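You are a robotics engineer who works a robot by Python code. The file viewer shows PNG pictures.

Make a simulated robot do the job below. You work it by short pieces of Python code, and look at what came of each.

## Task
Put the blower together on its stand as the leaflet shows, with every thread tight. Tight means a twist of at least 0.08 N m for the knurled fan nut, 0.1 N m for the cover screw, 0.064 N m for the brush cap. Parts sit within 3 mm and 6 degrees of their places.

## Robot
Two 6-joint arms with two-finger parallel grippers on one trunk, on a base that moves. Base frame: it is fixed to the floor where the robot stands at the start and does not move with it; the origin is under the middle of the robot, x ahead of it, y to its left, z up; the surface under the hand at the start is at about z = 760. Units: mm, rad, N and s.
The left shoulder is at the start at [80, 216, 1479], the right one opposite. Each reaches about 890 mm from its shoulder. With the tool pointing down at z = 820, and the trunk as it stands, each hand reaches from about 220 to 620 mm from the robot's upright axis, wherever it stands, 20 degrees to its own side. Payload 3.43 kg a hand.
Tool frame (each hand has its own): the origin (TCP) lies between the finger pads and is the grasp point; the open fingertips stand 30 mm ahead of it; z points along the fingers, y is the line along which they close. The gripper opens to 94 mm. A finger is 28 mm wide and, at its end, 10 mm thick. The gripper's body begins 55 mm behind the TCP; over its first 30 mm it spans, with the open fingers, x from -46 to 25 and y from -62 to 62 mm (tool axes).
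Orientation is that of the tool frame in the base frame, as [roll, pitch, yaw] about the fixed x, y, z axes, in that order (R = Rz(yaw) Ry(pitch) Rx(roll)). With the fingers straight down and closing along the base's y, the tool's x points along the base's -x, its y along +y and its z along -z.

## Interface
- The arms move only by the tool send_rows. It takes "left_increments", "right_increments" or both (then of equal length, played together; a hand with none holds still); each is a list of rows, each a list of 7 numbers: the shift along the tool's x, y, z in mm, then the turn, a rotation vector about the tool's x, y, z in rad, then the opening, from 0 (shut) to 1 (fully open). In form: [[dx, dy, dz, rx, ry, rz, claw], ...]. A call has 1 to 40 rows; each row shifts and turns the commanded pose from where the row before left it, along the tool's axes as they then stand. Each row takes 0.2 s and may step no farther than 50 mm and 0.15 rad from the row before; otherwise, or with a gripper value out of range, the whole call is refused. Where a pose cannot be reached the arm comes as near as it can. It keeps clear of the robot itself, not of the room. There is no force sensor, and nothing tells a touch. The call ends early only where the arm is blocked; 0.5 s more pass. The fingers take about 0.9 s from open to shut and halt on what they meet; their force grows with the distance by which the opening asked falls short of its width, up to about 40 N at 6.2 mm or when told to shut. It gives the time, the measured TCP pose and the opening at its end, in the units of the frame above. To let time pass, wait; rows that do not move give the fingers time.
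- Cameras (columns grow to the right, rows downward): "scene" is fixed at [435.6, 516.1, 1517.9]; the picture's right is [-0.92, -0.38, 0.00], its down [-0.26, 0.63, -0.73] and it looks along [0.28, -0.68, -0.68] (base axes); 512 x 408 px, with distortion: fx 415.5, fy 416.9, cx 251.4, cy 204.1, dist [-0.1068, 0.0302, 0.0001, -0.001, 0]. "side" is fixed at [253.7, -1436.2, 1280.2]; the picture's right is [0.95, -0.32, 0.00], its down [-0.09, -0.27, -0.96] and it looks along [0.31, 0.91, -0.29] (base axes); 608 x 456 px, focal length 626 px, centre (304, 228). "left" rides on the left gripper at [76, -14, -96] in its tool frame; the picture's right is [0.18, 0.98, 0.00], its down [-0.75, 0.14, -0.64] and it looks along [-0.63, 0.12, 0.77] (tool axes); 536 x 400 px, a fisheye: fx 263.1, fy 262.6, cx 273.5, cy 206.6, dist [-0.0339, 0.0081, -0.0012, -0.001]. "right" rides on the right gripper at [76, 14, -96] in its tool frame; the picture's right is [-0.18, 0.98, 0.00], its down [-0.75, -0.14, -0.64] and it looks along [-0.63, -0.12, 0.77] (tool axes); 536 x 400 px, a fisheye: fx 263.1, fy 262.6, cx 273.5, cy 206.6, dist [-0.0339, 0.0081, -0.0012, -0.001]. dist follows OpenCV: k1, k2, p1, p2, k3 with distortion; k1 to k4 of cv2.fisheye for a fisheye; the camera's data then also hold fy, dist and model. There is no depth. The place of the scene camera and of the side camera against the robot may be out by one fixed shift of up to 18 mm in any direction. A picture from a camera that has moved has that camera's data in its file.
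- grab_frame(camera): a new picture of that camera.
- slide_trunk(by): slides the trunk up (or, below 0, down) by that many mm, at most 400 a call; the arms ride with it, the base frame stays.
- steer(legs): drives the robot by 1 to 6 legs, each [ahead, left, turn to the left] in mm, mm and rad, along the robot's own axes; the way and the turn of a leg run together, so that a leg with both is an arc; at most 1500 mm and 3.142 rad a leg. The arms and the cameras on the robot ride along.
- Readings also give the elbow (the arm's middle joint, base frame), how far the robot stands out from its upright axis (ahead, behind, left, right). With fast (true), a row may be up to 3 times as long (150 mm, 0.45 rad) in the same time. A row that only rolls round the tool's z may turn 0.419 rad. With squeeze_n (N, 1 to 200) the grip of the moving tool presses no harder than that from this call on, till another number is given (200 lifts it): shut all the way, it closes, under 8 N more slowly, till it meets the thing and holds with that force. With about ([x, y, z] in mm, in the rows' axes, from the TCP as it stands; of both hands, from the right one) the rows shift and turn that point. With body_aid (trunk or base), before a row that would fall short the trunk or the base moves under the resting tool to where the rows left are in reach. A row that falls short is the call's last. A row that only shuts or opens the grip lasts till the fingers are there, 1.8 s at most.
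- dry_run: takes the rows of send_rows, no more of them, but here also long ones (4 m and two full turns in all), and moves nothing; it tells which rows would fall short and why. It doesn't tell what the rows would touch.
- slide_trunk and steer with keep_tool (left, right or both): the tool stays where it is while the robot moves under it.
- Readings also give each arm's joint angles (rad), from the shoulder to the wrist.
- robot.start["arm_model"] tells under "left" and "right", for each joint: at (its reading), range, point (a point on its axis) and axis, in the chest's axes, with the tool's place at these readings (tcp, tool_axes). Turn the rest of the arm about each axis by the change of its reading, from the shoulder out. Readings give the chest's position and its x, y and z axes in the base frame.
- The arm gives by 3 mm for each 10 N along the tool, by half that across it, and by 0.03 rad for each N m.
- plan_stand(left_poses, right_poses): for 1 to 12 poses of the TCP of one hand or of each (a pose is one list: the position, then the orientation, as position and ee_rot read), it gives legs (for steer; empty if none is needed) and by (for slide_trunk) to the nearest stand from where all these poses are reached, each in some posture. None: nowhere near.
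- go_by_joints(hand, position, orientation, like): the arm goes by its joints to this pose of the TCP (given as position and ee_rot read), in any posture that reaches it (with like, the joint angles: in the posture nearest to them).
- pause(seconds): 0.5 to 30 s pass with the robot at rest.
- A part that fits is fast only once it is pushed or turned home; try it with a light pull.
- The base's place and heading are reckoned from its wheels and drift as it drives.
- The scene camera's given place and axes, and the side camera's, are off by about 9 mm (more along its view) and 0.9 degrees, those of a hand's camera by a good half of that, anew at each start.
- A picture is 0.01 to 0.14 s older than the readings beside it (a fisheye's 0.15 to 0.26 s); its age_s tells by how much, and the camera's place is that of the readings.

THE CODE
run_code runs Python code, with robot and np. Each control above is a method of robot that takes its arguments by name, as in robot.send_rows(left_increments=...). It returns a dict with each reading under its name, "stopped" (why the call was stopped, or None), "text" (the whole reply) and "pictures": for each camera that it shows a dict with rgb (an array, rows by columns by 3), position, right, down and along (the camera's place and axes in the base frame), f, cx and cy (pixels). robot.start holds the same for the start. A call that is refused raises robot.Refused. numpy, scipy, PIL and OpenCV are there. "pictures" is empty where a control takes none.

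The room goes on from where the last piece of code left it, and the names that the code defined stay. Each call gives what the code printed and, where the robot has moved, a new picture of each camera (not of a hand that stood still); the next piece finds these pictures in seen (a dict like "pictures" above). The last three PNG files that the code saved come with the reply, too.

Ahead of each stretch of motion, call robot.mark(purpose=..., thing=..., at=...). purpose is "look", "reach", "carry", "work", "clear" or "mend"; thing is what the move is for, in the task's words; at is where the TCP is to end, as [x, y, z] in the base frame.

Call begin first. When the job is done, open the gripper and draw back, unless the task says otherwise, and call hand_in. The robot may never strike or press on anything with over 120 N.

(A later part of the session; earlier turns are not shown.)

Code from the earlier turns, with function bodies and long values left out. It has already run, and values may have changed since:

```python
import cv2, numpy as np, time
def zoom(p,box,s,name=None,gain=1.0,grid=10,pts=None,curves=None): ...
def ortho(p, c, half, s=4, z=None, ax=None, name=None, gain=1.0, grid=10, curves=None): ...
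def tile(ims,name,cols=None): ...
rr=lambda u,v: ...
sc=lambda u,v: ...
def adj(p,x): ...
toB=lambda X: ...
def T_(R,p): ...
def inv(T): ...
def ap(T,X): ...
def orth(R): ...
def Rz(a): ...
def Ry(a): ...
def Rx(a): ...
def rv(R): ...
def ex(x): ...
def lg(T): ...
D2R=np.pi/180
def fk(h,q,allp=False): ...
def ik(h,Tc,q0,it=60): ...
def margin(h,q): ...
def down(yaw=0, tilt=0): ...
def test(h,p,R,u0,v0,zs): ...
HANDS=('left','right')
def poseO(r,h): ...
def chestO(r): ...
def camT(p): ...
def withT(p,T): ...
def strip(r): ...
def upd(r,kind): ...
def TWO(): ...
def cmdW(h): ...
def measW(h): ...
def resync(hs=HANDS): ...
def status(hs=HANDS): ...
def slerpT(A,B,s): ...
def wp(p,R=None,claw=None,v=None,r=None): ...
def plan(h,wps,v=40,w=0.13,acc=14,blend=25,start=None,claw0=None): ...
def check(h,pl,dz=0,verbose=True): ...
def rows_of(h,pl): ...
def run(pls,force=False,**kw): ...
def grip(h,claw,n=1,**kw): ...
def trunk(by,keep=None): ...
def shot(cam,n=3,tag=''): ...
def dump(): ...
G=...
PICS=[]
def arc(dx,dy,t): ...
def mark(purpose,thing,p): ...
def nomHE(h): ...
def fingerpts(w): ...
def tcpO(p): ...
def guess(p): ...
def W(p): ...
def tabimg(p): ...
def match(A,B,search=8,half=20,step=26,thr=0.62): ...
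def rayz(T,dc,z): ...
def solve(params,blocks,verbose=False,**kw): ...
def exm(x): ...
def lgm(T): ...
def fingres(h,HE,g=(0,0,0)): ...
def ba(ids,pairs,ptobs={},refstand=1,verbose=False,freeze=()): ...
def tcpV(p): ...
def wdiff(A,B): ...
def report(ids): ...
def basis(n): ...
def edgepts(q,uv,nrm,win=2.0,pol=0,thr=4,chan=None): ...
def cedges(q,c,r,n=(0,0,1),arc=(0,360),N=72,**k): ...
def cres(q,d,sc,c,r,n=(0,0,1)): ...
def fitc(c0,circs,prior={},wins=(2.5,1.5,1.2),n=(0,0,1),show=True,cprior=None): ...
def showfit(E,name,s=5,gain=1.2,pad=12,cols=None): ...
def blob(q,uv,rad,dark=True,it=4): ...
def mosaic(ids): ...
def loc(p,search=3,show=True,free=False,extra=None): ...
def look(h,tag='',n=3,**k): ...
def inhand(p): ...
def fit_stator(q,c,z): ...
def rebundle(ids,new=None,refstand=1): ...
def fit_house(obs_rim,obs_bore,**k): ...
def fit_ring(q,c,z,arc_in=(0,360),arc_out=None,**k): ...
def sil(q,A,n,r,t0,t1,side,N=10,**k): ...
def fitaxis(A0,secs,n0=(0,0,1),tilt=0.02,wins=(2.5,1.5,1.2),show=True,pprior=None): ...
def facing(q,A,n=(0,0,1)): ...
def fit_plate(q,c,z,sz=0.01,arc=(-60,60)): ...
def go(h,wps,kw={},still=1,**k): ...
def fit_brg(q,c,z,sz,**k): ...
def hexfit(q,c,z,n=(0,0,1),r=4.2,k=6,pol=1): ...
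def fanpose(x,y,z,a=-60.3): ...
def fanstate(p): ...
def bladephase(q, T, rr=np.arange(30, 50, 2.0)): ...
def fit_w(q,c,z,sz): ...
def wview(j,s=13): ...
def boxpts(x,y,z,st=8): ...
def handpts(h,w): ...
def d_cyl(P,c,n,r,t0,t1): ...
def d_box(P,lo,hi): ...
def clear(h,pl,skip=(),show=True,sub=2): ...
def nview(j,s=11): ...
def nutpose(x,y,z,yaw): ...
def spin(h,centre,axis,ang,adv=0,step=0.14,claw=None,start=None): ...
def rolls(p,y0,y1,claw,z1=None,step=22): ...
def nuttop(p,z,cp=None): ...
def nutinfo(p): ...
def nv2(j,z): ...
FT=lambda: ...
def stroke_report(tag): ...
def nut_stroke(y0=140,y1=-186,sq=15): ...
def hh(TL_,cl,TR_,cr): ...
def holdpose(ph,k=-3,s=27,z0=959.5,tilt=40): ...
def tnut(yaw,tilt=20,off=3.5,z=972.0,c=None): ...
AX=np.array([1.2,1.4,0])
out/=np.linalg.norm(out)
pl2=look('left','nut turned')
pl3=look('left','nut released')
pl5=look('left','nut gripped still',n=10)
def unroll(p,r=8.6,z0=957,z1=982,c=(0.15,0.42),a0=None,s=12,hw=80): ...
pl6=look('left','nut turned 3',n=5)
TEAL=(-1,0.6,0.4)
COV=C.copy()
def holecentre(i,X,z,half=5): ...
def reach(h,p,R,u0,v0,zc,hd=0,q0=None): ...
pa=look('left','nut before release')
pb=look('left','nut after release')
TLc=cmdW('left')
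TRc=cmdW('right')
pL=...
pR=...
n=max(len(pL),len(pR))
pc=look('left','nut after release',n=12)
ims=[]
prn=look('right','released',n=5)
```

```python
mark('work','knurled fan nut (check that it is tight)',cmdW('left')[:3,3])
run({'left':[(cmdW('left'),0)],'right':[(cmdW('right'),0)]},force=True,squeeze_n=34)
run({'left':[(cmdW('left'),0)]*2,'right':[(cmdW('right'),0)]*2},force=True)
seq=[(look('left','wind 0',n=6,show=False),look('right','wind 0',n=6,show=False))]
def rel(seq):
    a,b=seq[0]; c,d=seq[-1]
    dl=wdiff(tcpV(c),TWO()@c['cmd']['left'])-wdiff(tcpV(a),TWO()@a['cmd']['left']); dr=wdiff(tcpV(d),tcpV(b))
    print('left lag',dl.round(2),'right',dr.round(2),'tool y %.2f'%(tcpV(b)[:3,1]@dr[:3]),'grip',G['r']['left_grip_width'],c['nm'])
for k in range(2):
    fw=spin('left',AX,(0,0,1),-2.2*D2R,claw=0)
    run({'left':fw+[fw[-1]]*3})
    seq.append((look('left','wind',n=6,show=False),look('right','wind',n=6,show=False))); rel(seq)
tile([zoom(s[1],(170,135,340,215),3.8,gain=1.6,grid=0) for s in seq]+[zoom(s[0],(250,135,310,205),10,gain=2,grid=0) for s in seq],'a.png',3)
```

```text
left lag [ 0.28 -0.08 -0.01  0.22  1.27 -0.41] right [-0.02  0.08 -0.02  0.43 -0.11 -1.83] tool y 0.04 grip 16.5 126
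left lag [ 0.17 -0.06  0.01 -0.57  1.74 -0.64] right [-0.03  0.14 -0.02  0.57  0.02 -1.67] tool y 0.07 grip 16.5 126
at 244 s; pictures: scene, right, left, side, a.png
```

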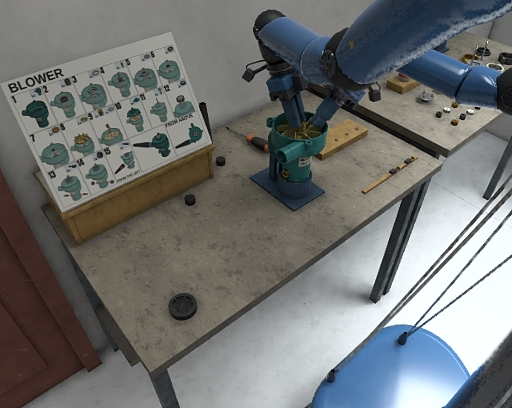

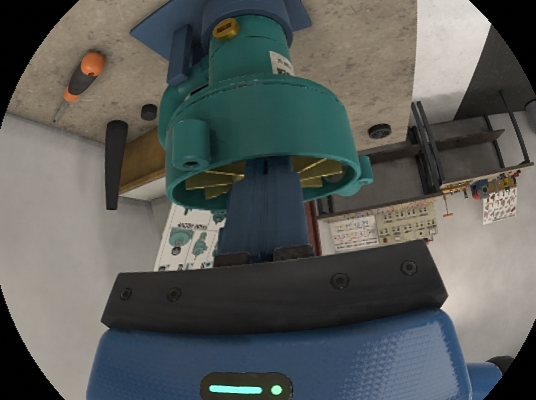

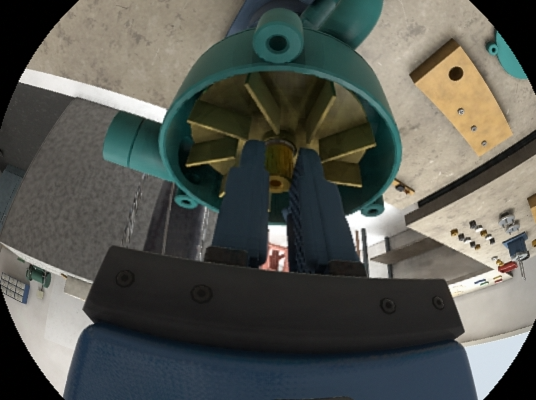

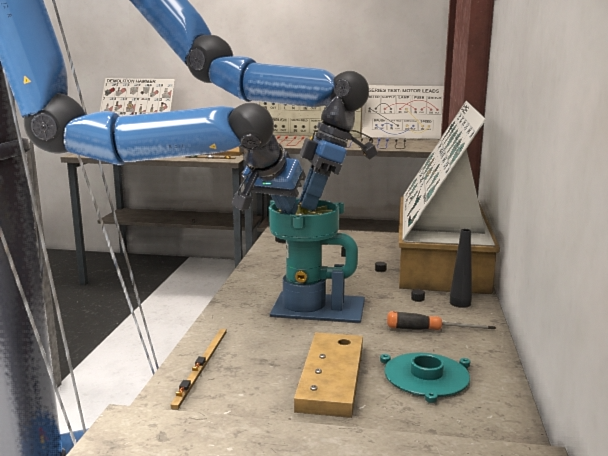

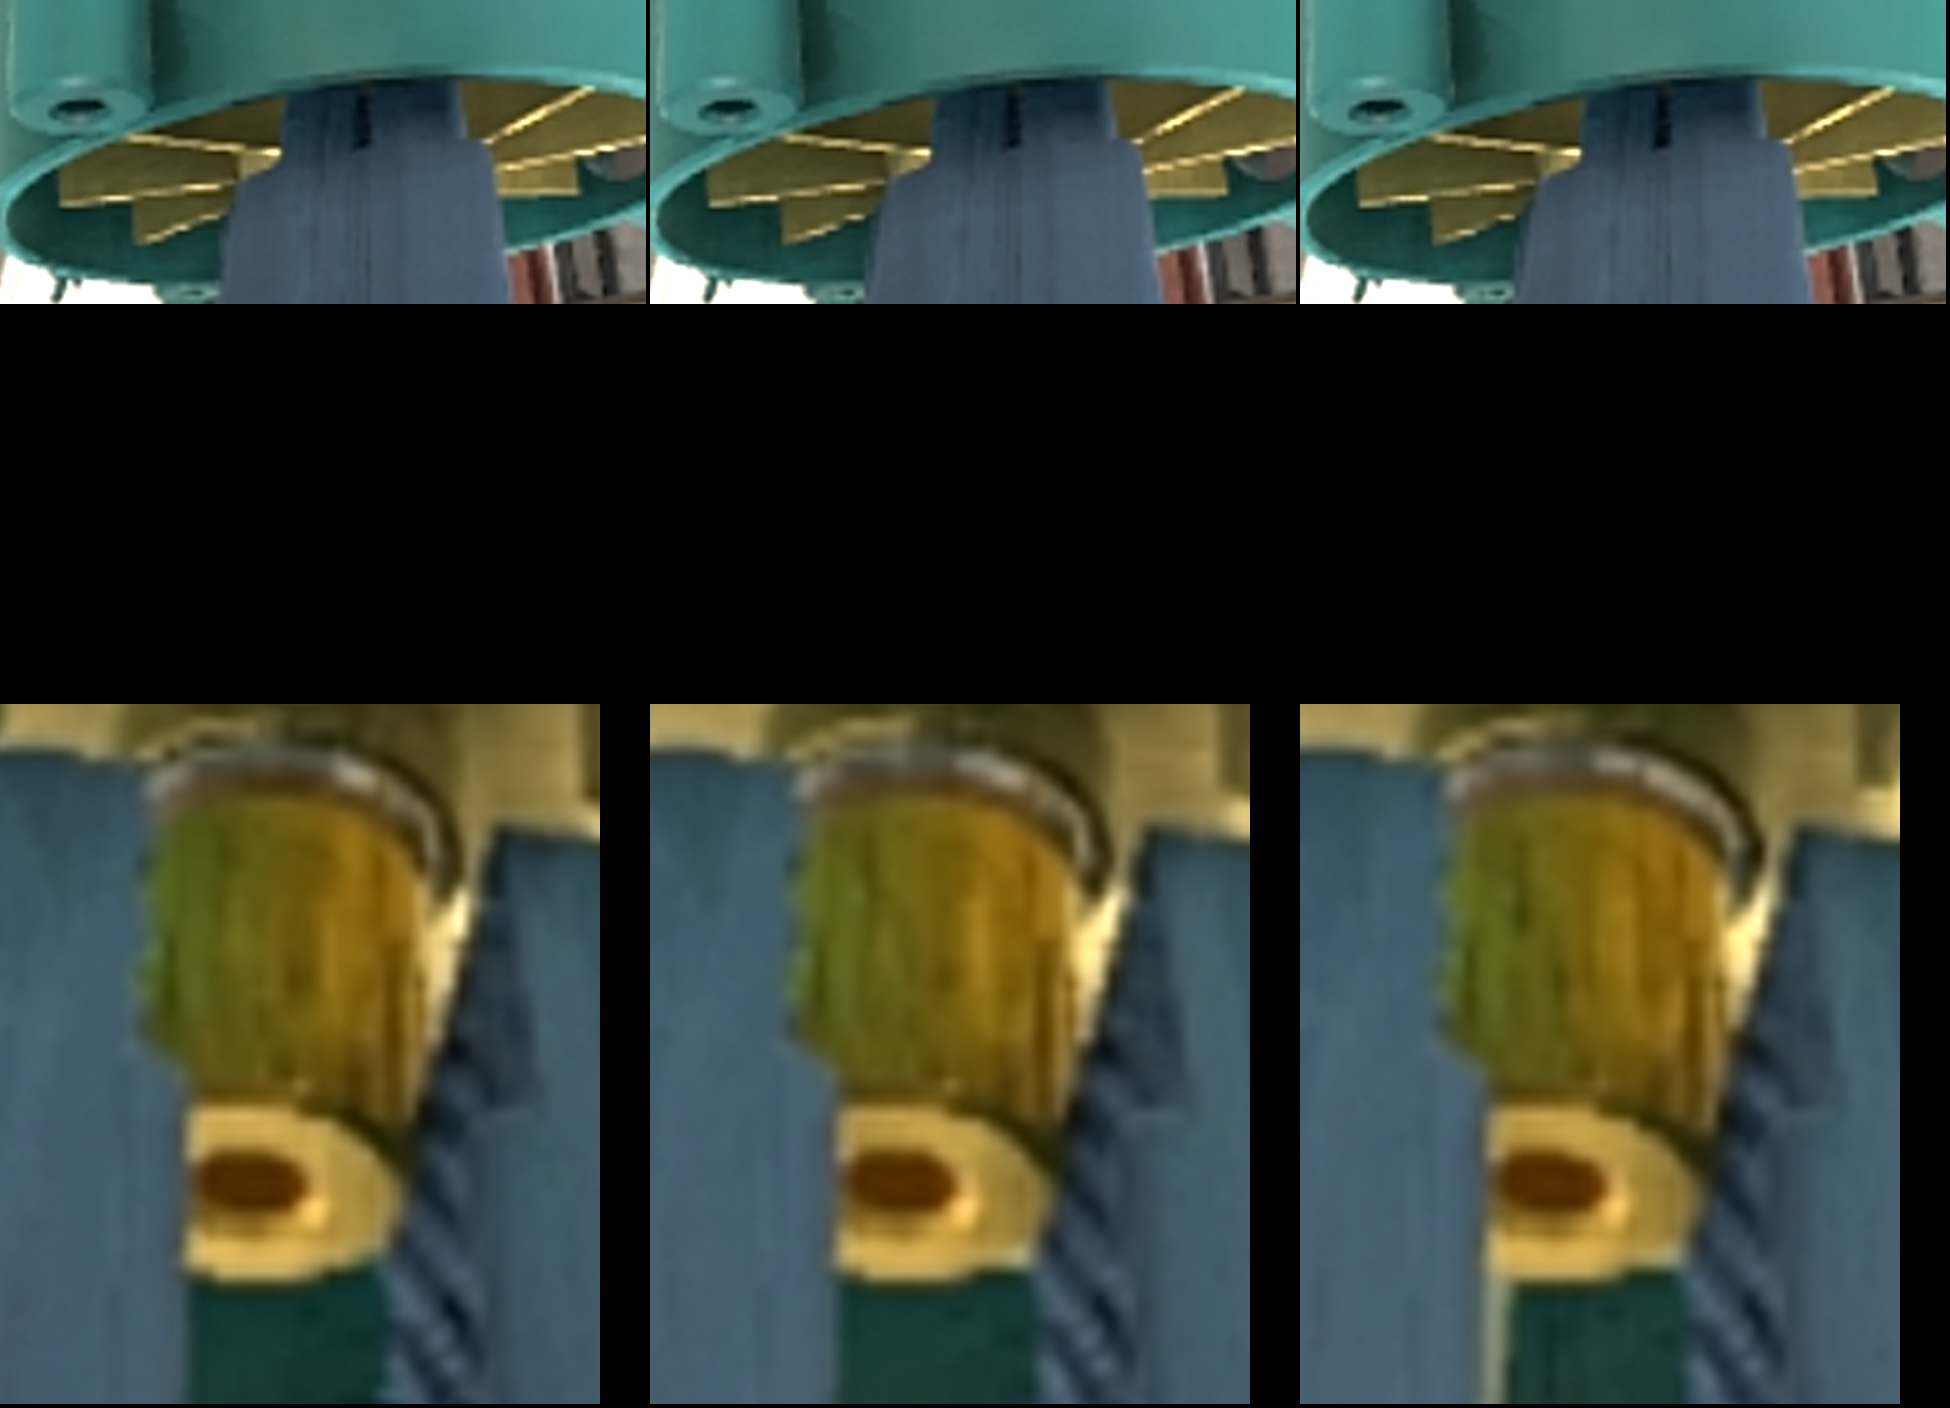

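```python
ref=seq[-1][0]
mark('work','knurled fan nut',cmdW('left')[:3,3])
grip('left',0.26,1)
bk=spin('left',AX,(0,0,1),80*D2R,claw=0.26)
run({'left':bk})
r0=look('right','unloaded',n=6,show=False)
grip('left',0,1,squeeze_n=28); grip('left',0,2)
seq=[(look('left','wind 0',n=4,show=False),look('right','wind 0',n=6,show=False))]
print('on gripping',wdiff(tcpV(seq[0][1]),tcpV(r0)).round(2))
for k in range(4):
    fw=spin('left',AX,(0,0,1),-20*D2R,claw=0)
    run({'left':fw+[fw[-1]]*2})
    seq.append((look('left','wind',n=4,show=False),look('right','wind',n=6,show=False))); rel(seq)
tile([zoom(s[0],(250,135,310,205),10,gain=2,grid=0) for s in seq]+[zoom(ref,(250,135,310,205),10,gain=2,grid=0)],'a.png',3)
```

```text
on gripping [ 0.01  0.11  0.04 -1.46 -2.89 -5.2 ]
left lag [ 0.49  0.34 -0.32  0.12  2.9   6.83] right [ 0.09  0.08  0.33  1.84  0.01 -0.85] tool y -0.06 grip 16.4 138
left lag [ 0.92  0.65 -0.12  0.12  7.65  7.43] right [-0.31 -0.08  0.23  1.1   0.81 -2.55] tool y 0.28 grip 16.4 131
left lag [1.5  0.04 0.47 7.51 4.51 4.04] right [-0.13 -0.24  0.33  0.12  1.81 -0.43] tool y 0.06 grip 17.0 101
left lag [1.43 0.18 0.85 5.13 4.48 7.47] right [-0.07 -0.12  0.29  1.52  2.21  1.9 ] tool y 0.03 grip 16.7 126
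at 255 s; pictures: scene, side, a.png
```

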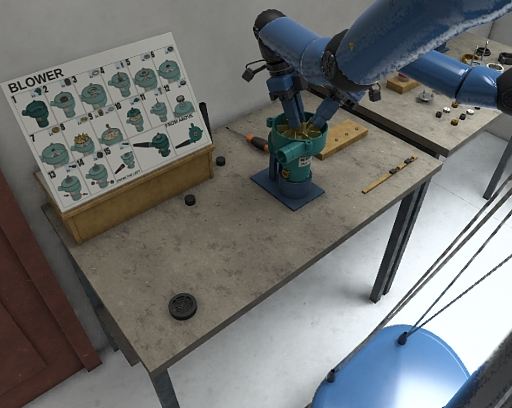

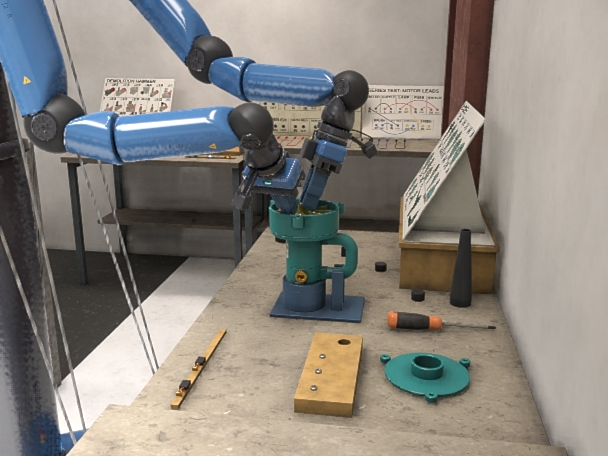

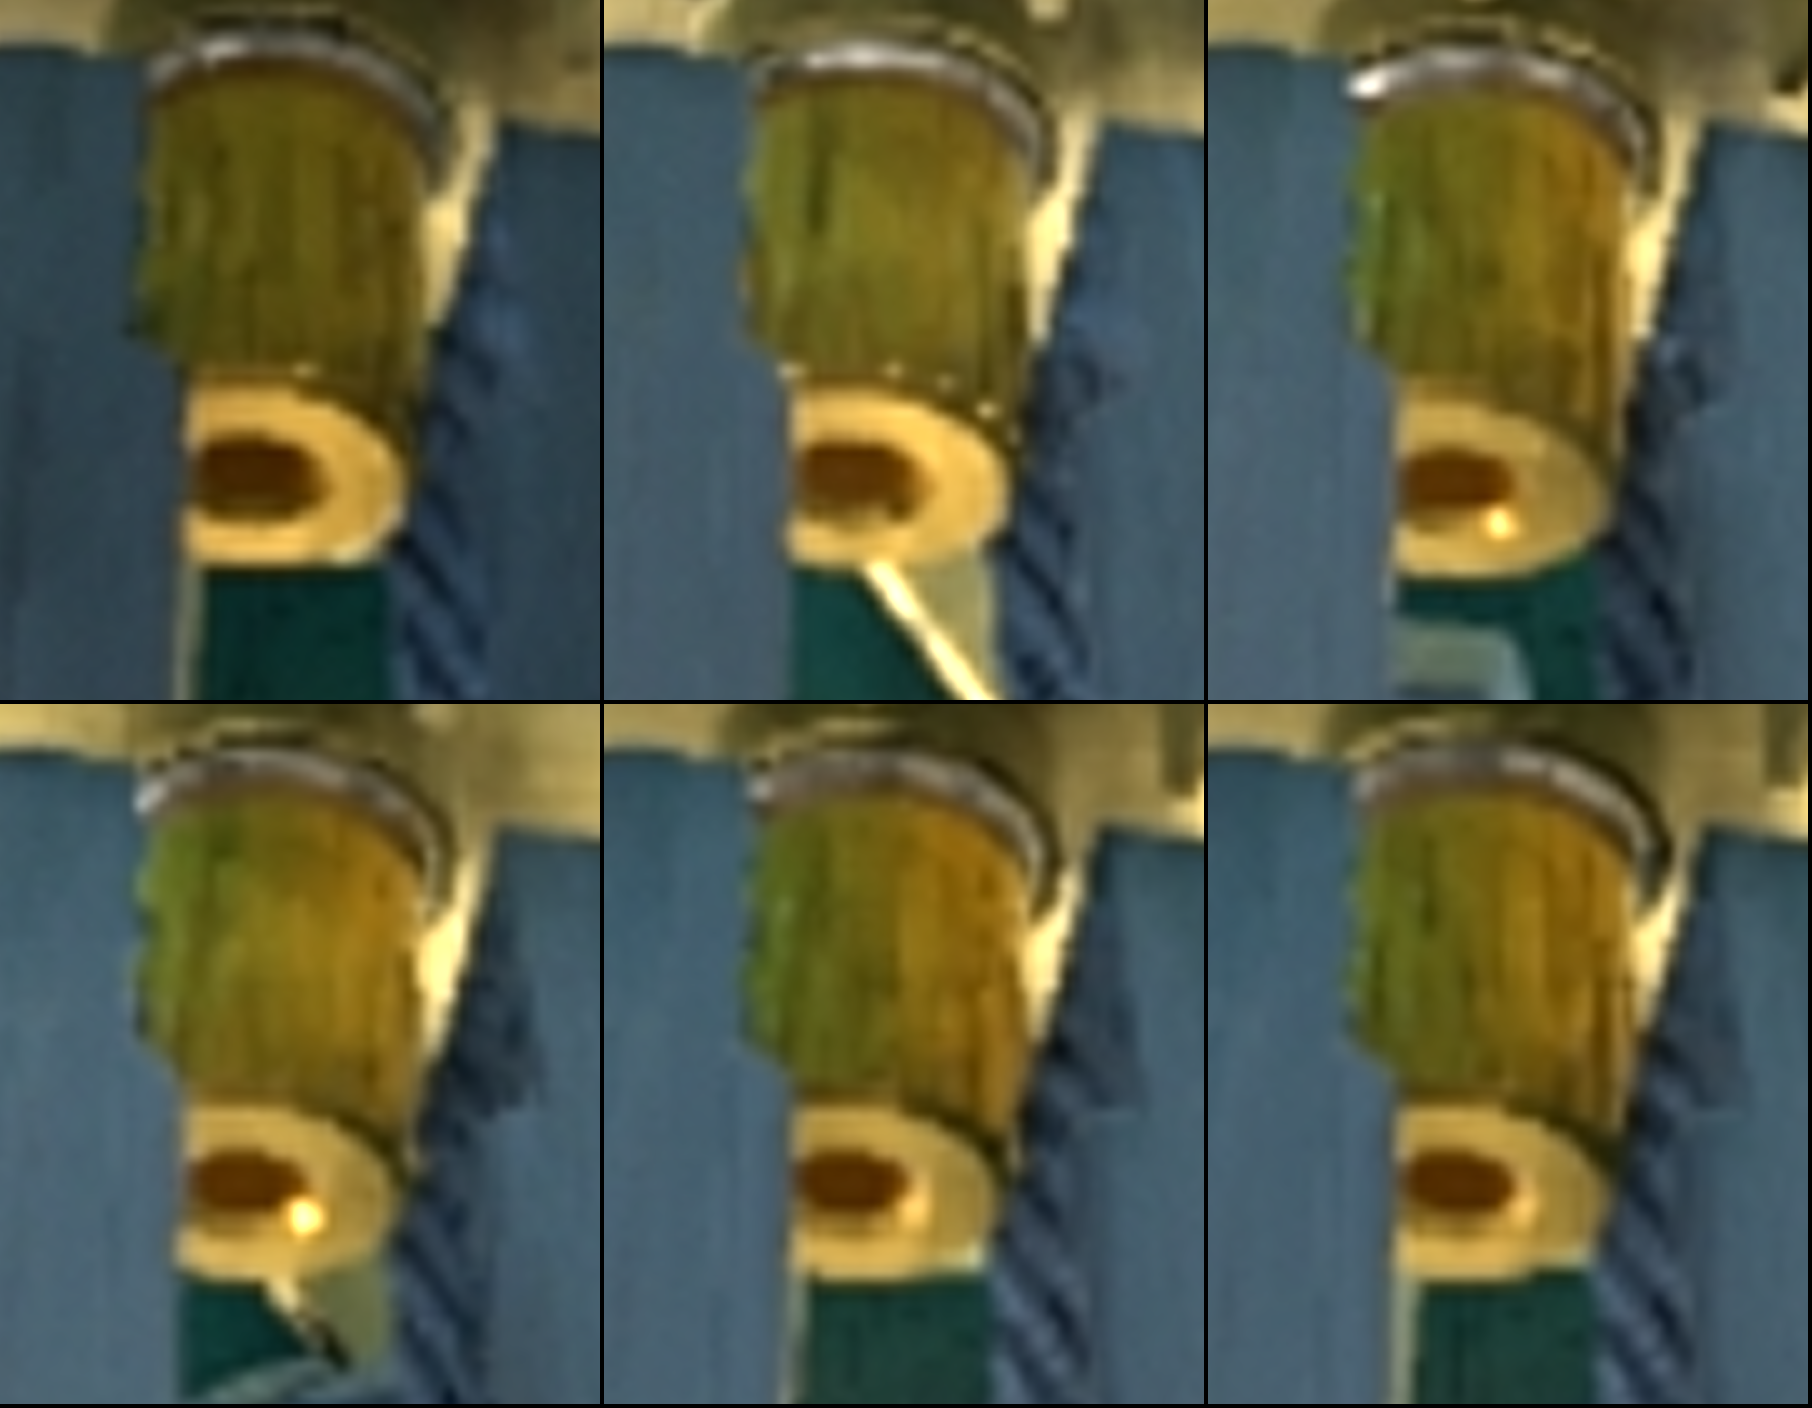

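```python
print([(p['id'],p['cam'],p['tag']) for p in PICS[129:]])
def hpz(p,box=(262,160,300,185),s=24):
    im=zoom(p,box,s,gain=1,grid=0).astype(np.float32).sum(2); hp=im-cv2.GaussianBlur(im,(0,0),s*1.5)
    return np.repeat(np.clip(128+hp*3,0,255).astype(np.uint8)[...,None],3,2)
ids=[p['id'] for p in PICS[129:135] if p['cam']=='left']
tile([hpz(PICS[i],(262,150,300,180),16) for i in [120,122,125]+ids+[p['id'] for p in PICS[135:] if p['cam']=='left']],'a.png',3)
```

```text
[(129, 'left', 'wind 0'), (130, 'right', 'wind 0'), (131, 'left', 'wind'), (132, 'right', 'wind'), (133, 'left', 'wind'), (134, 'right', 'wind'), (135, 'right', 'unloaded'), (136, 'left', 'wind 0'), (137, 'right', 'wind 0'), (138, 'left', 'wind'), (139, 'right', 'wind'), (140, 'left', 'wind'), (141, 'right', 'wind'), (142, 'left', 'wind'), (143, 'right', 'wind'), (144, 'left', 'wind'), (145, 'right', 'wind')]
at 255 s; pictures: a.png
```

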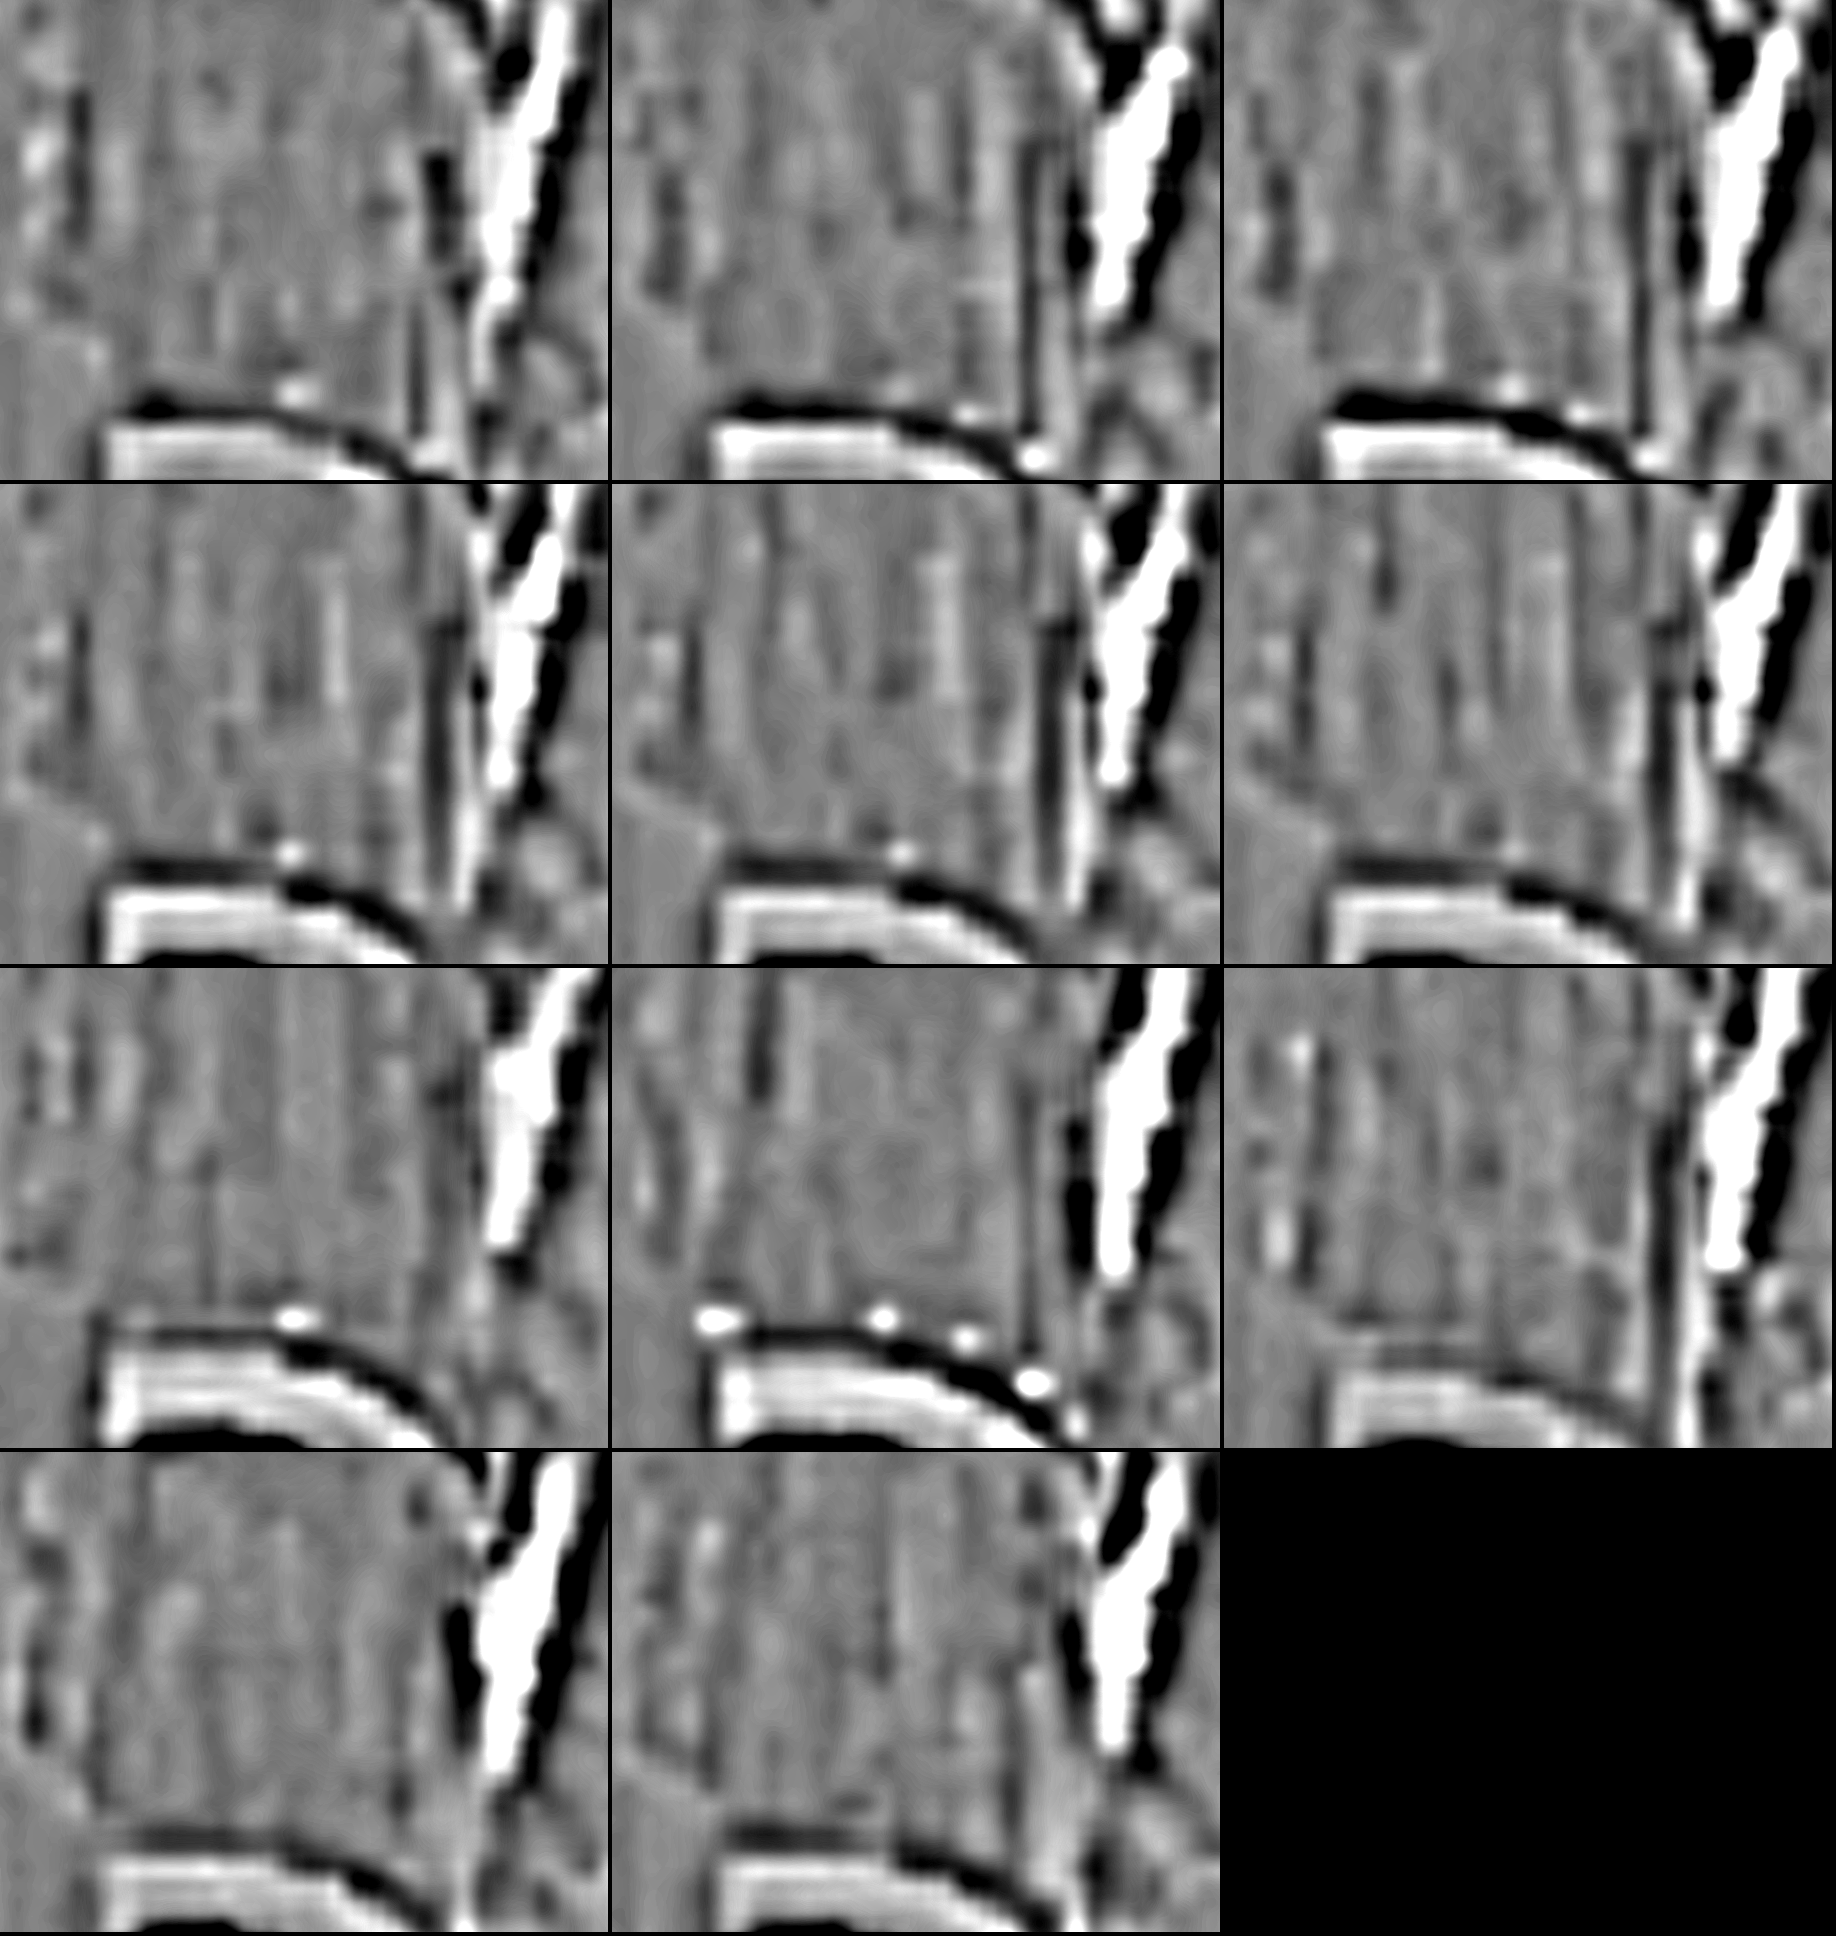

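```python
grip('left',0,2)
a0,b0=look('left','held',n=6,show=False),look('right','held',n=6,show=False)
grip('left',0.26,4)
a1,b1=look('left','released',n=6,show=False),look('right','released',n=6,show=False)
for p in PICS[110:]:
    if p['cam']=='right': print(p['id'],p['tag'].ljust(16),p['r']['time_s'],wdiff(tcpV(p),TWO()@p['cmd']['right']).round(2),p['r']['right_joint angles'],p['r']['left_grip_width'])
for p in PICS[110:]:
    if p['cam']=='left': print(p['id'],p['tag'].ljust(16),p['r']['time_s'],wdiff(tcpV(p),TWO()@p['cmd']['left']).round(2),wdiff(measW('left')*0+TWO()@poseO(p['r'],'left'),TWO()@p['cmd']['left']).round(1)[3:],p['r']['left_grip_width'])
print([(e['r']['time_s'],e['r']['left_grip_width']) for e in G['log'] if 160<e['r']['time_s']<226])
```

```text
110 on blade         226.7 [-1.25 -1.78  2.9   3.8   6.74 -1.57] [-0.103, 0.119, 0.0, 1.564, 0.648, -1.414, -1.194] 22.8
112 blade pinched    228.6 [-0.71 -1.03 -0.14  1.67 -0.66 -4.41] [-0.106, 0.115, 0.0, 1.566, 0.644, -1.407, -1.192] 16.4
114 nut turned       231.1 [-1.4  -0.58 -0.17  5.23  3.84 -4.1 ] [-0.106, 0.115, 0.0, 1.566, 0.648, -1.408, -1.192] 16.6
116 nut released     232.1 [-1.05 -0.88 -0.19  2.82  2.19 -1.39] [-0.105, 0.115, 0.0, 1.566, 0.646, -1.41, -1.194] 24.6
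118 nut turned 2     237.1 [-1.17 -1.03 -0.05  3.8   5.24 -1.7 ] [-0.105, 0.117, 0.0, 1.566, 0.646, -1.414, -1.192] 16.6
121 nut turned 3     238.1 [-1.24 -0.99  0.07  2.61  5.92 -0.76] [-0.106, 0.117, 0.0, 1.566, 0.644, -1.415, -1.192] 16.9
128 released         239.8 [-0.63 -1.08 -0.21  1.77  4.06  3.81] [-0.105, 0.119, 0.0, 1.562, 0.646, -1.415, -1.197] 25.6
130 wind 0           241.5 [-0.56 -0.81 -0.19  1.64  3.4   4.5 ] [-0.105, 0.12, 0.0, 1.56, 0.646, -1.414, -1.197] 16.5
132 wind             242.6 [-0.57 -0.73 -0.21  2.07  3.29  2.67] [-0.105, 0.119, 0.0, 1.562, 0.646, -1.414, -1.197] 16.5
134 wind             243.7 [-0.59 -0.66 -0.21  2.21  3.42  2.82] [-0.105, 0.119, 0.0, 1.562, 0.646, -1.414, -1.197] 16.5
135 unloaded         247.2 [-0.69 -0.75 -0.19  1.95  3.87  4.04] [-0.105, 0.119, 0.0, 1.562, 0.646, -1.414, -1.197] 24.6
137 wind 0           249.1 [-0.68 -0.64 -0.15  0.49  0.98 -1.17] [-0.106, 0.117, 0.0, 1.566, 0.642, -1.408, -1.194] 16.9
139 wind             250.4 [-0.59 -0.56  0.18  2.33  0.99 -2.02] [-0.106, 0.115, 0.0, 1.567, 0.644, -1.41, -1.192] 16.4
141 wind             251.7 [-0.99 -0.72  0.08  1.59  1.79 -3.72] [-0.106, 0.115, 0.0, 1.567, 0.644, -1.41, -1.192] 16.4
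143 wind             253.4 [-0.81 -0.88  0.18  0.61  2.78 -1.6 ] [-0.106, 0.117, 0.0, 1.567, 0.642, -1.412, -1.192] 17.0
145 wind             254.7 [-0.75 -0.76  0.14  2.01  3.19  0.73] [-0.106, 0.117, 0.0, 1.567, 0.646, -1.414, -1.194] 16.7
147 held             255.2 [-0.71 -0.64  0.13  2.14  3.25  2.14] [-0.106, 0.117, 0.0, 1.566, 0.646, -1.414, -1.196] 16.7
149 released         256.4 [-0.85 -0.78  0.15  1.23  2.66  1.05] [-0.106, 0.117, 0.0, 1.567, 0.644, -1.414, -1.194] 24.5
111 right on blade   226.7 [-1.67 -0.38  0.45  1.89 -2.12 -2.07] [ 4.6 -0.7 -0.3] 22.8
113 nut gripped      228.6 [-1.78  0.23  0.62  1.24 -1.8  -1.41] [ 3.4 -0.1 -1.7] 16.4
115 nut turned       231.1 [-1.2  -0.45  0.87  0.3   2.02  5.61] [ 1.9 -0.   4. ] 16.6
117 nut released     232.1 [-1.37  0.    0.96 -0.01  0.79  0.62] [ 1.9 -0.   4. ] 24.6
119 nut turned 2     237.1 [-0.34 -0.33  1.04 -2.71 -3.98  7.06] [-0.7 -3.1 -3.6] 16.6
120 nut gripped still 237.1 [-0.34 -0.34  1.04 -2.67 -3.98  7.07] [-0.7 -3.1 -3.6] 16.6
122 nut turned 3     238.1 [-0.97 -0.5   1.13 -0.92  2.21  8.84] [-1.2 -0.9  2. ] 16.9
125 nut before release 238.6 [-1.19 -0.44  1.14 -1.45  0.68 -2.13] [-1.  -0.8 -1. ] 16.9
126 nut after release 239.8 [-2.13  0.26  0.57 -1.49  1.95 -2.56] [ 0.7 -0.  -1.7] 25.6
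127 nut after release 239.8 [-2.12  0.26  0.57 -1.5   1.96 -2.54] [ 0.7 -0.  -1.7] 25.6
129 wind 0           241.5 [-1.13 -0.11  1.15 -1.12  3.38 -3.93] [-0.5  2.7 -5.7] 16.5
131 wind             242.6 [-0.85 -0.19  1.14 -0.9   4.65 -4.34] [ 0.1  4.  -5.7] 16.5
133 wind             243.7 [-0.96 -0.16  1.16 -1.7   5.13 -4.57] [-0.6  3.6 -4.9] 16.5
136 wind 0           249.1 [-1.85 -0.24  0.95 -3.48 -3.09 -4.34] [ 0.6 -1.9 -3.1] 16.9
138 wind             250.4 [-1.36  0.1   0.63 -3.36 -0.19  2.49] [-1.5  0.1  1.2] 16.4
140 wind             251.7 [-0.93  0.41  0.83 -3.36  4.56  3.09] [0.3 4.9 2.6] 16.4
142 wind             253.4 [-0.35 -0.2   1.42  4.03  1.42 -0.3 ] [ 6.6 -1.1 -0.3] 17.0
144 wind             254.7 [-0.42 -0.06  1.8   1.65  1.39  3.13] [2.5 0.5 3.4] 16.7
146 held             255.2 [-0.48  0.04  1.8   1.01  1.2   3.6 ] [2.5 0.5 4.4] 16.7
148 released         256.4 [-0.78 -0.32  2.82  0.35  1.4  -1.28] [ 2.5  0.5 -0.6] 24.5
[(161.1, 25.7), (163.5, 25.7), (164.6, 16.7), (168.9, 16.7), (172.3, 24.9), (174.0, 17.0), (176.3, 17.0), (179.2, 17.0), (183.2, 23.2), (184.7, 16.7), (189.0, 16.5), (193.3, 22.9), (194.6, 16.7), (197.1, 16.7), (199.4, 16.7), (201.7, 16.7), (205.7, 22.3), (207.8, 16.8), (210.0, 16.8), (212.4, 16.8), (214.7, 16.8), (217.0, 16.8), (222.0, 22.8), (225.8, 22.8)]
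at 256 s; pictures: scene, left, side
```

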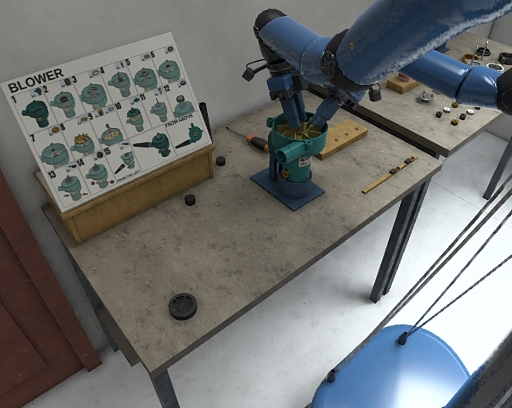

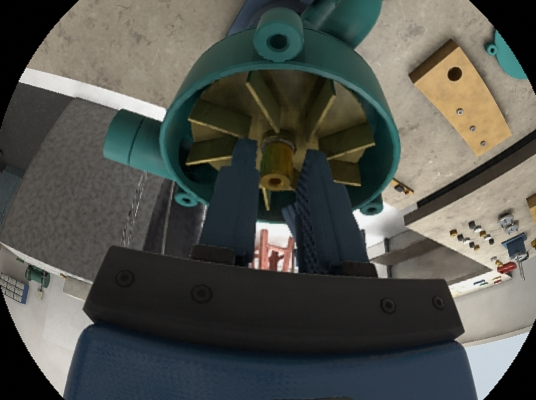

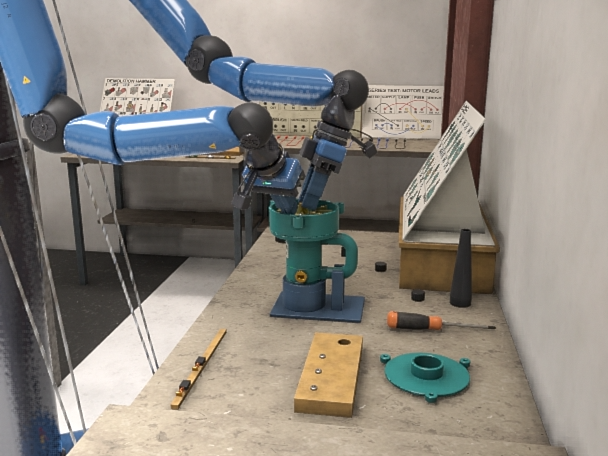

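```python
mark('clear','knurled fan nut and fan blade',[147,-206,1060])
grip('right',0.11,1)
TLc=cmdW('left'); TRc=cmdW('right')
pL=plan('left',[wp(TLc[:3,3]-TLc[:3,2]*25+[0,0,25],claw=0.27,v=20),wp([10,150,1060],down(-105,10),0.5),wp([-120,400,1050],down(-30),0.7),wp([-170,480,1045],down(0),0.8)],v=45,blend=50)
pR=plan('right',[wp(TRc[:3,3]+out*8+[0,0,24],claw=0.11,v=14),wp([-20,-130,1050],down(60,20),0.4),wp([147,-206,1060],down(32.5),0.75)],v=32,blend=30)
okL=check('left',pL);okR=check('right',pR); clear('left',pL); clear('right',pR)
n=max(len(pL),len(pR)); dmin=min(hh(pL[min(i,len(pL)-1)][0],pL[min(i,len(pL)-1)][1],pR[min(i,len(pR)-1)][0],pR[min(i,len(pR)-1)][1]) for i in range(n)); print(dmin)
if okL and okR and dmin>4:
    run({'left':pL,'right':pR}); status()
```

```text
left rows 27 worst margin,joint,row (np.float64(-0.013), 5, 18) err 0.0 end q [ 0.74  0.14  0.    1.85 -0.   -1.99 -0.74]
right rows 13 worst margin,joint,row (np.float64(0.236), 5, 7) err 0.0 end q [-0.02  0.81  0.    0.81  0.   -1.62 -0.55]
left clearance {'volute': (27.1, 0), 'outlet': (37.9, 0)}
right clearance {'volute': (3.6, 0), 'bosses': (14.5, 0)}
5.893740782839198
at 257 s; pictures: scene, right, side
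```

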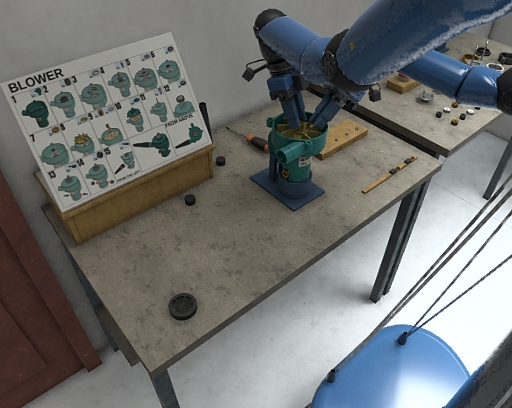

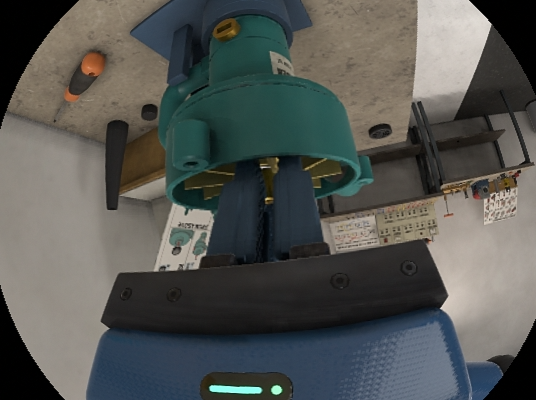

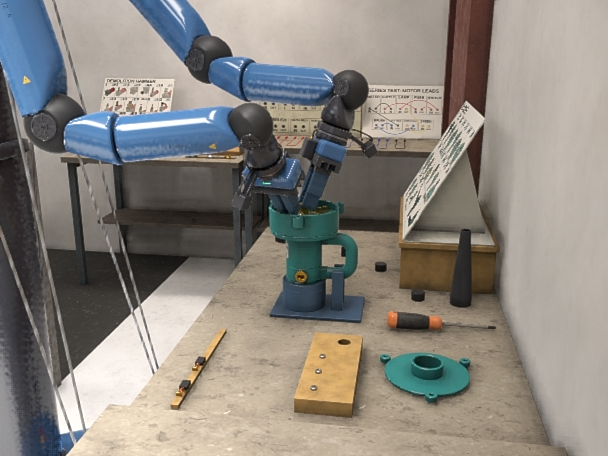

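```python
pL=plan('left',[wp(TLc[:3,3]-TLc[:3,2]*25+[0,0,25],claw=0.27,v=20),wp([10,150,1055],down(-105,10),0.5),wp([-110,400,1040],down(-30,4),0.7),wp([-165,480,1040],down(0),0.8)],v=45,blend=50)
okL=check('left',pL)
n=max(len(pL),len(pR)); dmin=min(hh(pL[min(i,len(pL)-1)][0],pL[min(i,len(pL)-1)][1],pR[min(i,len(pR)-1)][0],pR[min(i,len(pR)-1)][1]) for i in range(n)); print(dmin)
assert okL and dmin>4
run({'left':pL,'right':pR}); status()
def steer(legs):
    r=robot.steer(legs=legs)
    G['TWO'].append(G['TWO'][-1].copy()); G['stand']+=1
    C0=chestO(G['r']); old={h:G['cmd'][h].copy() for h in HANDS}; m0={h:poseO(G['r'],h) for h in HANDS}
    G['r']=strip(r); resync(); upd(r,'steer'); return r
mark('reach','cover',[237,-245,860])
r=steer([[90,-39,0]]); print(r['stopped'],r['robot x, y, heading'])
trunk(-195)
run({h:[(cmdW(h),G['claw'][h])]*2 for h in HANDS},force=True)
status()
pr=loc(shot('right',4,'pre cover'),search=12,free=True); pl_=loc(shot('left',4,'over grille'),search=12,free=True)
```

```text
left rows 27 worst margin,joint,row (np.float64(0.032), 5, 26) err 0.0 end q [ 0.74  0.15  0.    1.83 -0.   -1.98 -0.73]
5.895040106263802
left cmd [-165.  480. 1040.] meas-cmd [-1.5   1.14  2.78] rot(mrad,W) [ 4.9 -0.6 -2.9] grip 74.6 q [0.737, 0.148, 0.0, 1.836, -0.003, -1.983, -0.738]
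right cmd [ 147. -206. 1060.] meas-cmd [-1.54 -0.24  1.03] rot(mrad,W) [1.5 0.8 2.1] grip 69.8 q [-0.019, 0.805, 0.0, 0.831, 0.0, -1.635, -0.553]
t 263.5 chest [-539.85   -0.88 1506.9 ]
None [217.7, -143.7, -0.487]
left cmd [-79.8  441.65 847.46] meas-cmd [2.23 0.49 0.2 ] rot(mrad,W) [ 0.  2. -0.] grip 74.6 q [0.738, 0.148, 0.0, 1.833, -0.003, -1.977, -0.74]
right cmd [ 232.23 -244.79  865.61] meas-cmd [ 1.82 -1.76 -0.7 ] rot(mrad,W) [1.7 1.1 0. ] grip 69.8 q [-0.019, 0.805, 0.0, 0.824, 0.0, -1.628, -0.553]
t 269.1 chest [-451.15  -39.67 1312.58]
pic 150 right n 164 rms 0.09 sd [0.12 0.14 0.08] tcp [ 234.58 -246.32  864.7 ] vis-meas [ 0.5  0.2 -0.2 -0.7 -0.1  0.4] vis-cmd [ 2.3 -1.5 -0.9  1.   1.   0.4]
pic 151 left n 226 rms 0.06 sd [0.07 0.08 0.07] tcp [-76.04 440.1  847.55] vis-meas [ 1.5 -2.  -0.1 -1.1 -0.5 -1.5] vis-cmd [ 3.8 -1.5  0.1 -1.   1.5 -1.5]
at 269 s; pictures: scene, right, left, side
```

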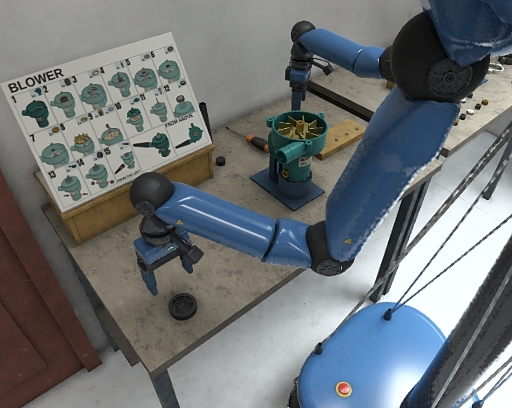

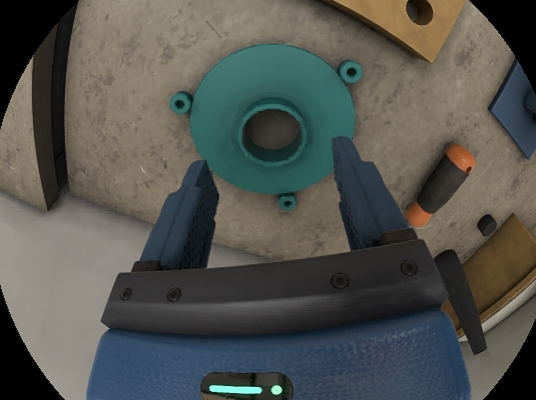

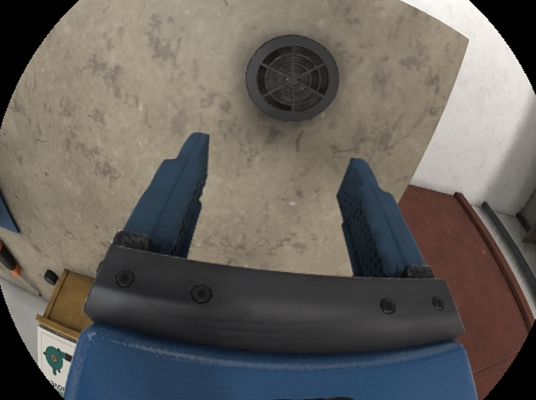

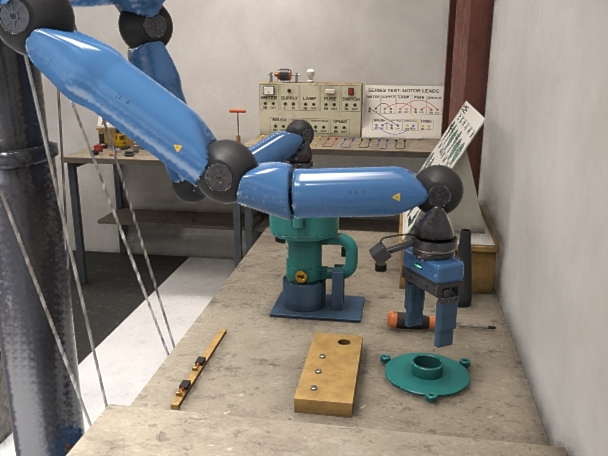

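```python
def baseT(r): x,y,a=r['robot x, y, heading']; return T_(Rz(a),[x,y,0])
lg_=G['log']; i=max(k for k,e in enumerate(lg_) if e['kind']=='steer')
Dm=baseT(lg_[i]['r'])@inv(baseT(lg_[i-1]['r']))
for h in HANDS:
    c=Dm@lg_[i-1]['cmd'][h]; c[2,3]-=195; G['cmd'][h]=c
    pr['cmd'][h]=c.copy(); pl_['cmd'][h]=c.copy()
def steer(legs):
    r0=G['r']; r=robot.steer(legs=legs)
    G['TWO'].append(G['TWO'][-1].copy()); G['stand']+=1
    Dm=baseT(r)@inv(baseT(r0))
    for h in HANDS: G['cmd'][h]=Dm@G['cmd'][h]
    upd(r,'steer'); return r
status(); report([150,151])
C,cv_,E=fitc(COV[:2],{'plate':dict(z=766.5,r=67.8,sz=1,sr=1,obs=[(150,[(45,135),(165,255),(285,340)],-1,TEAL),(32,[(45,135),(165,255),(285,375)],-1,TEAL),(115,[(75,135),(165,255),(285,330)],-1,TEAL)]),
 'inlet':dict(z=786.2,r=21.8,sz=1,sr=1,obs=[(150,(0,360),1),(32,(0,360),1),(115,(0,360),1)])},wins=(2,1.5,1.2))
LUG={}
for ang in (152.6,272.4,32.5):
    X=np.r_[C[:2]+76*np.array([np.cos(ang*D2R),np.sin(ang*D2R)]),772]
    c_,cc,E=fitc(X[:2],{'hole':dict(z=772,r=3.2,sz=1,sr=1,obs=[(150,(0,360),1),(32,(0,360),1)])},wins=(2,1.5,1.2),show=False)
    print(ang,c_,cc,np.degrees(np.arctan2(*(c_-C)[1::-1]))%120,np.hypot(*(c_-C)[:2]))
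zoom(pr,(160,35,380,220),6,'a.png',gain=1.5,grid=0)
COV=C.copy()
```

```text
left cmd [-75.89 442.41 845.08] meas-cmd [-1.67 -0.28  2.59] rot(mrad,W) [ 4.9 -0.6  1.1] grip 74.6 q [0.738, 0.148, 0.0, 1.833, -0.003, -1.977, -0.74]
right cmd [ 233.36 -244.83  865.08] meas-cmd [ 0.69 -1.72 -0.16] rot(mrad,W) [1.5 0.8 6.1] grip 69.8 q [-0.019, 0.805, 0.0, 0.824, 0.0, -1.628, -0.553]
t 269.1 chest [-451.15  -39.67 1312.58]
150 right pre cover vis-meas [ 0.5  0.2 -0.2 -0.7 -0.1  0.4] vis-cmd [ 1.2 -1.5 -0.4  0.8  0.7  6.5]
151 left over grille vis-meas [ 1.5 -2.  -0.1 -1.1 -0.5 -1.5] vis-cmd [-0.1 -2.3  2.5  3.8 -1.1 -0.4]
centre [ 236.62 -245.27    0.  ] sd [0.04 0.03]
   plate z,r [766.76  67.76] sd [0.08 0.04] [(150, 41, 0.14), (32, 54, 0.1), (115, 38, 0.14)]
   inlet z,r [786.25  22.02] sd [0.07 0.03] [(150, 69, 0.25), (32, 72, 0.14), (115, 72, 0.1)]
152.6 [ 168.81 -210.36    0.  ] {'hole': array([772.92,   3.48])} 32.75367121543445 76.26894499210147
272.4 [ 239.92 -320.98    0.  ] {'hole': array([772.26,   3.51])} 32.49682092078339 75.78419808143315
32.5 [ 300.21 -204.45    0.  ] {'hole': array([772.99,   3.36])} 32.69850288436614 75.56900281172662
at 269 s; pictures: a.png
```

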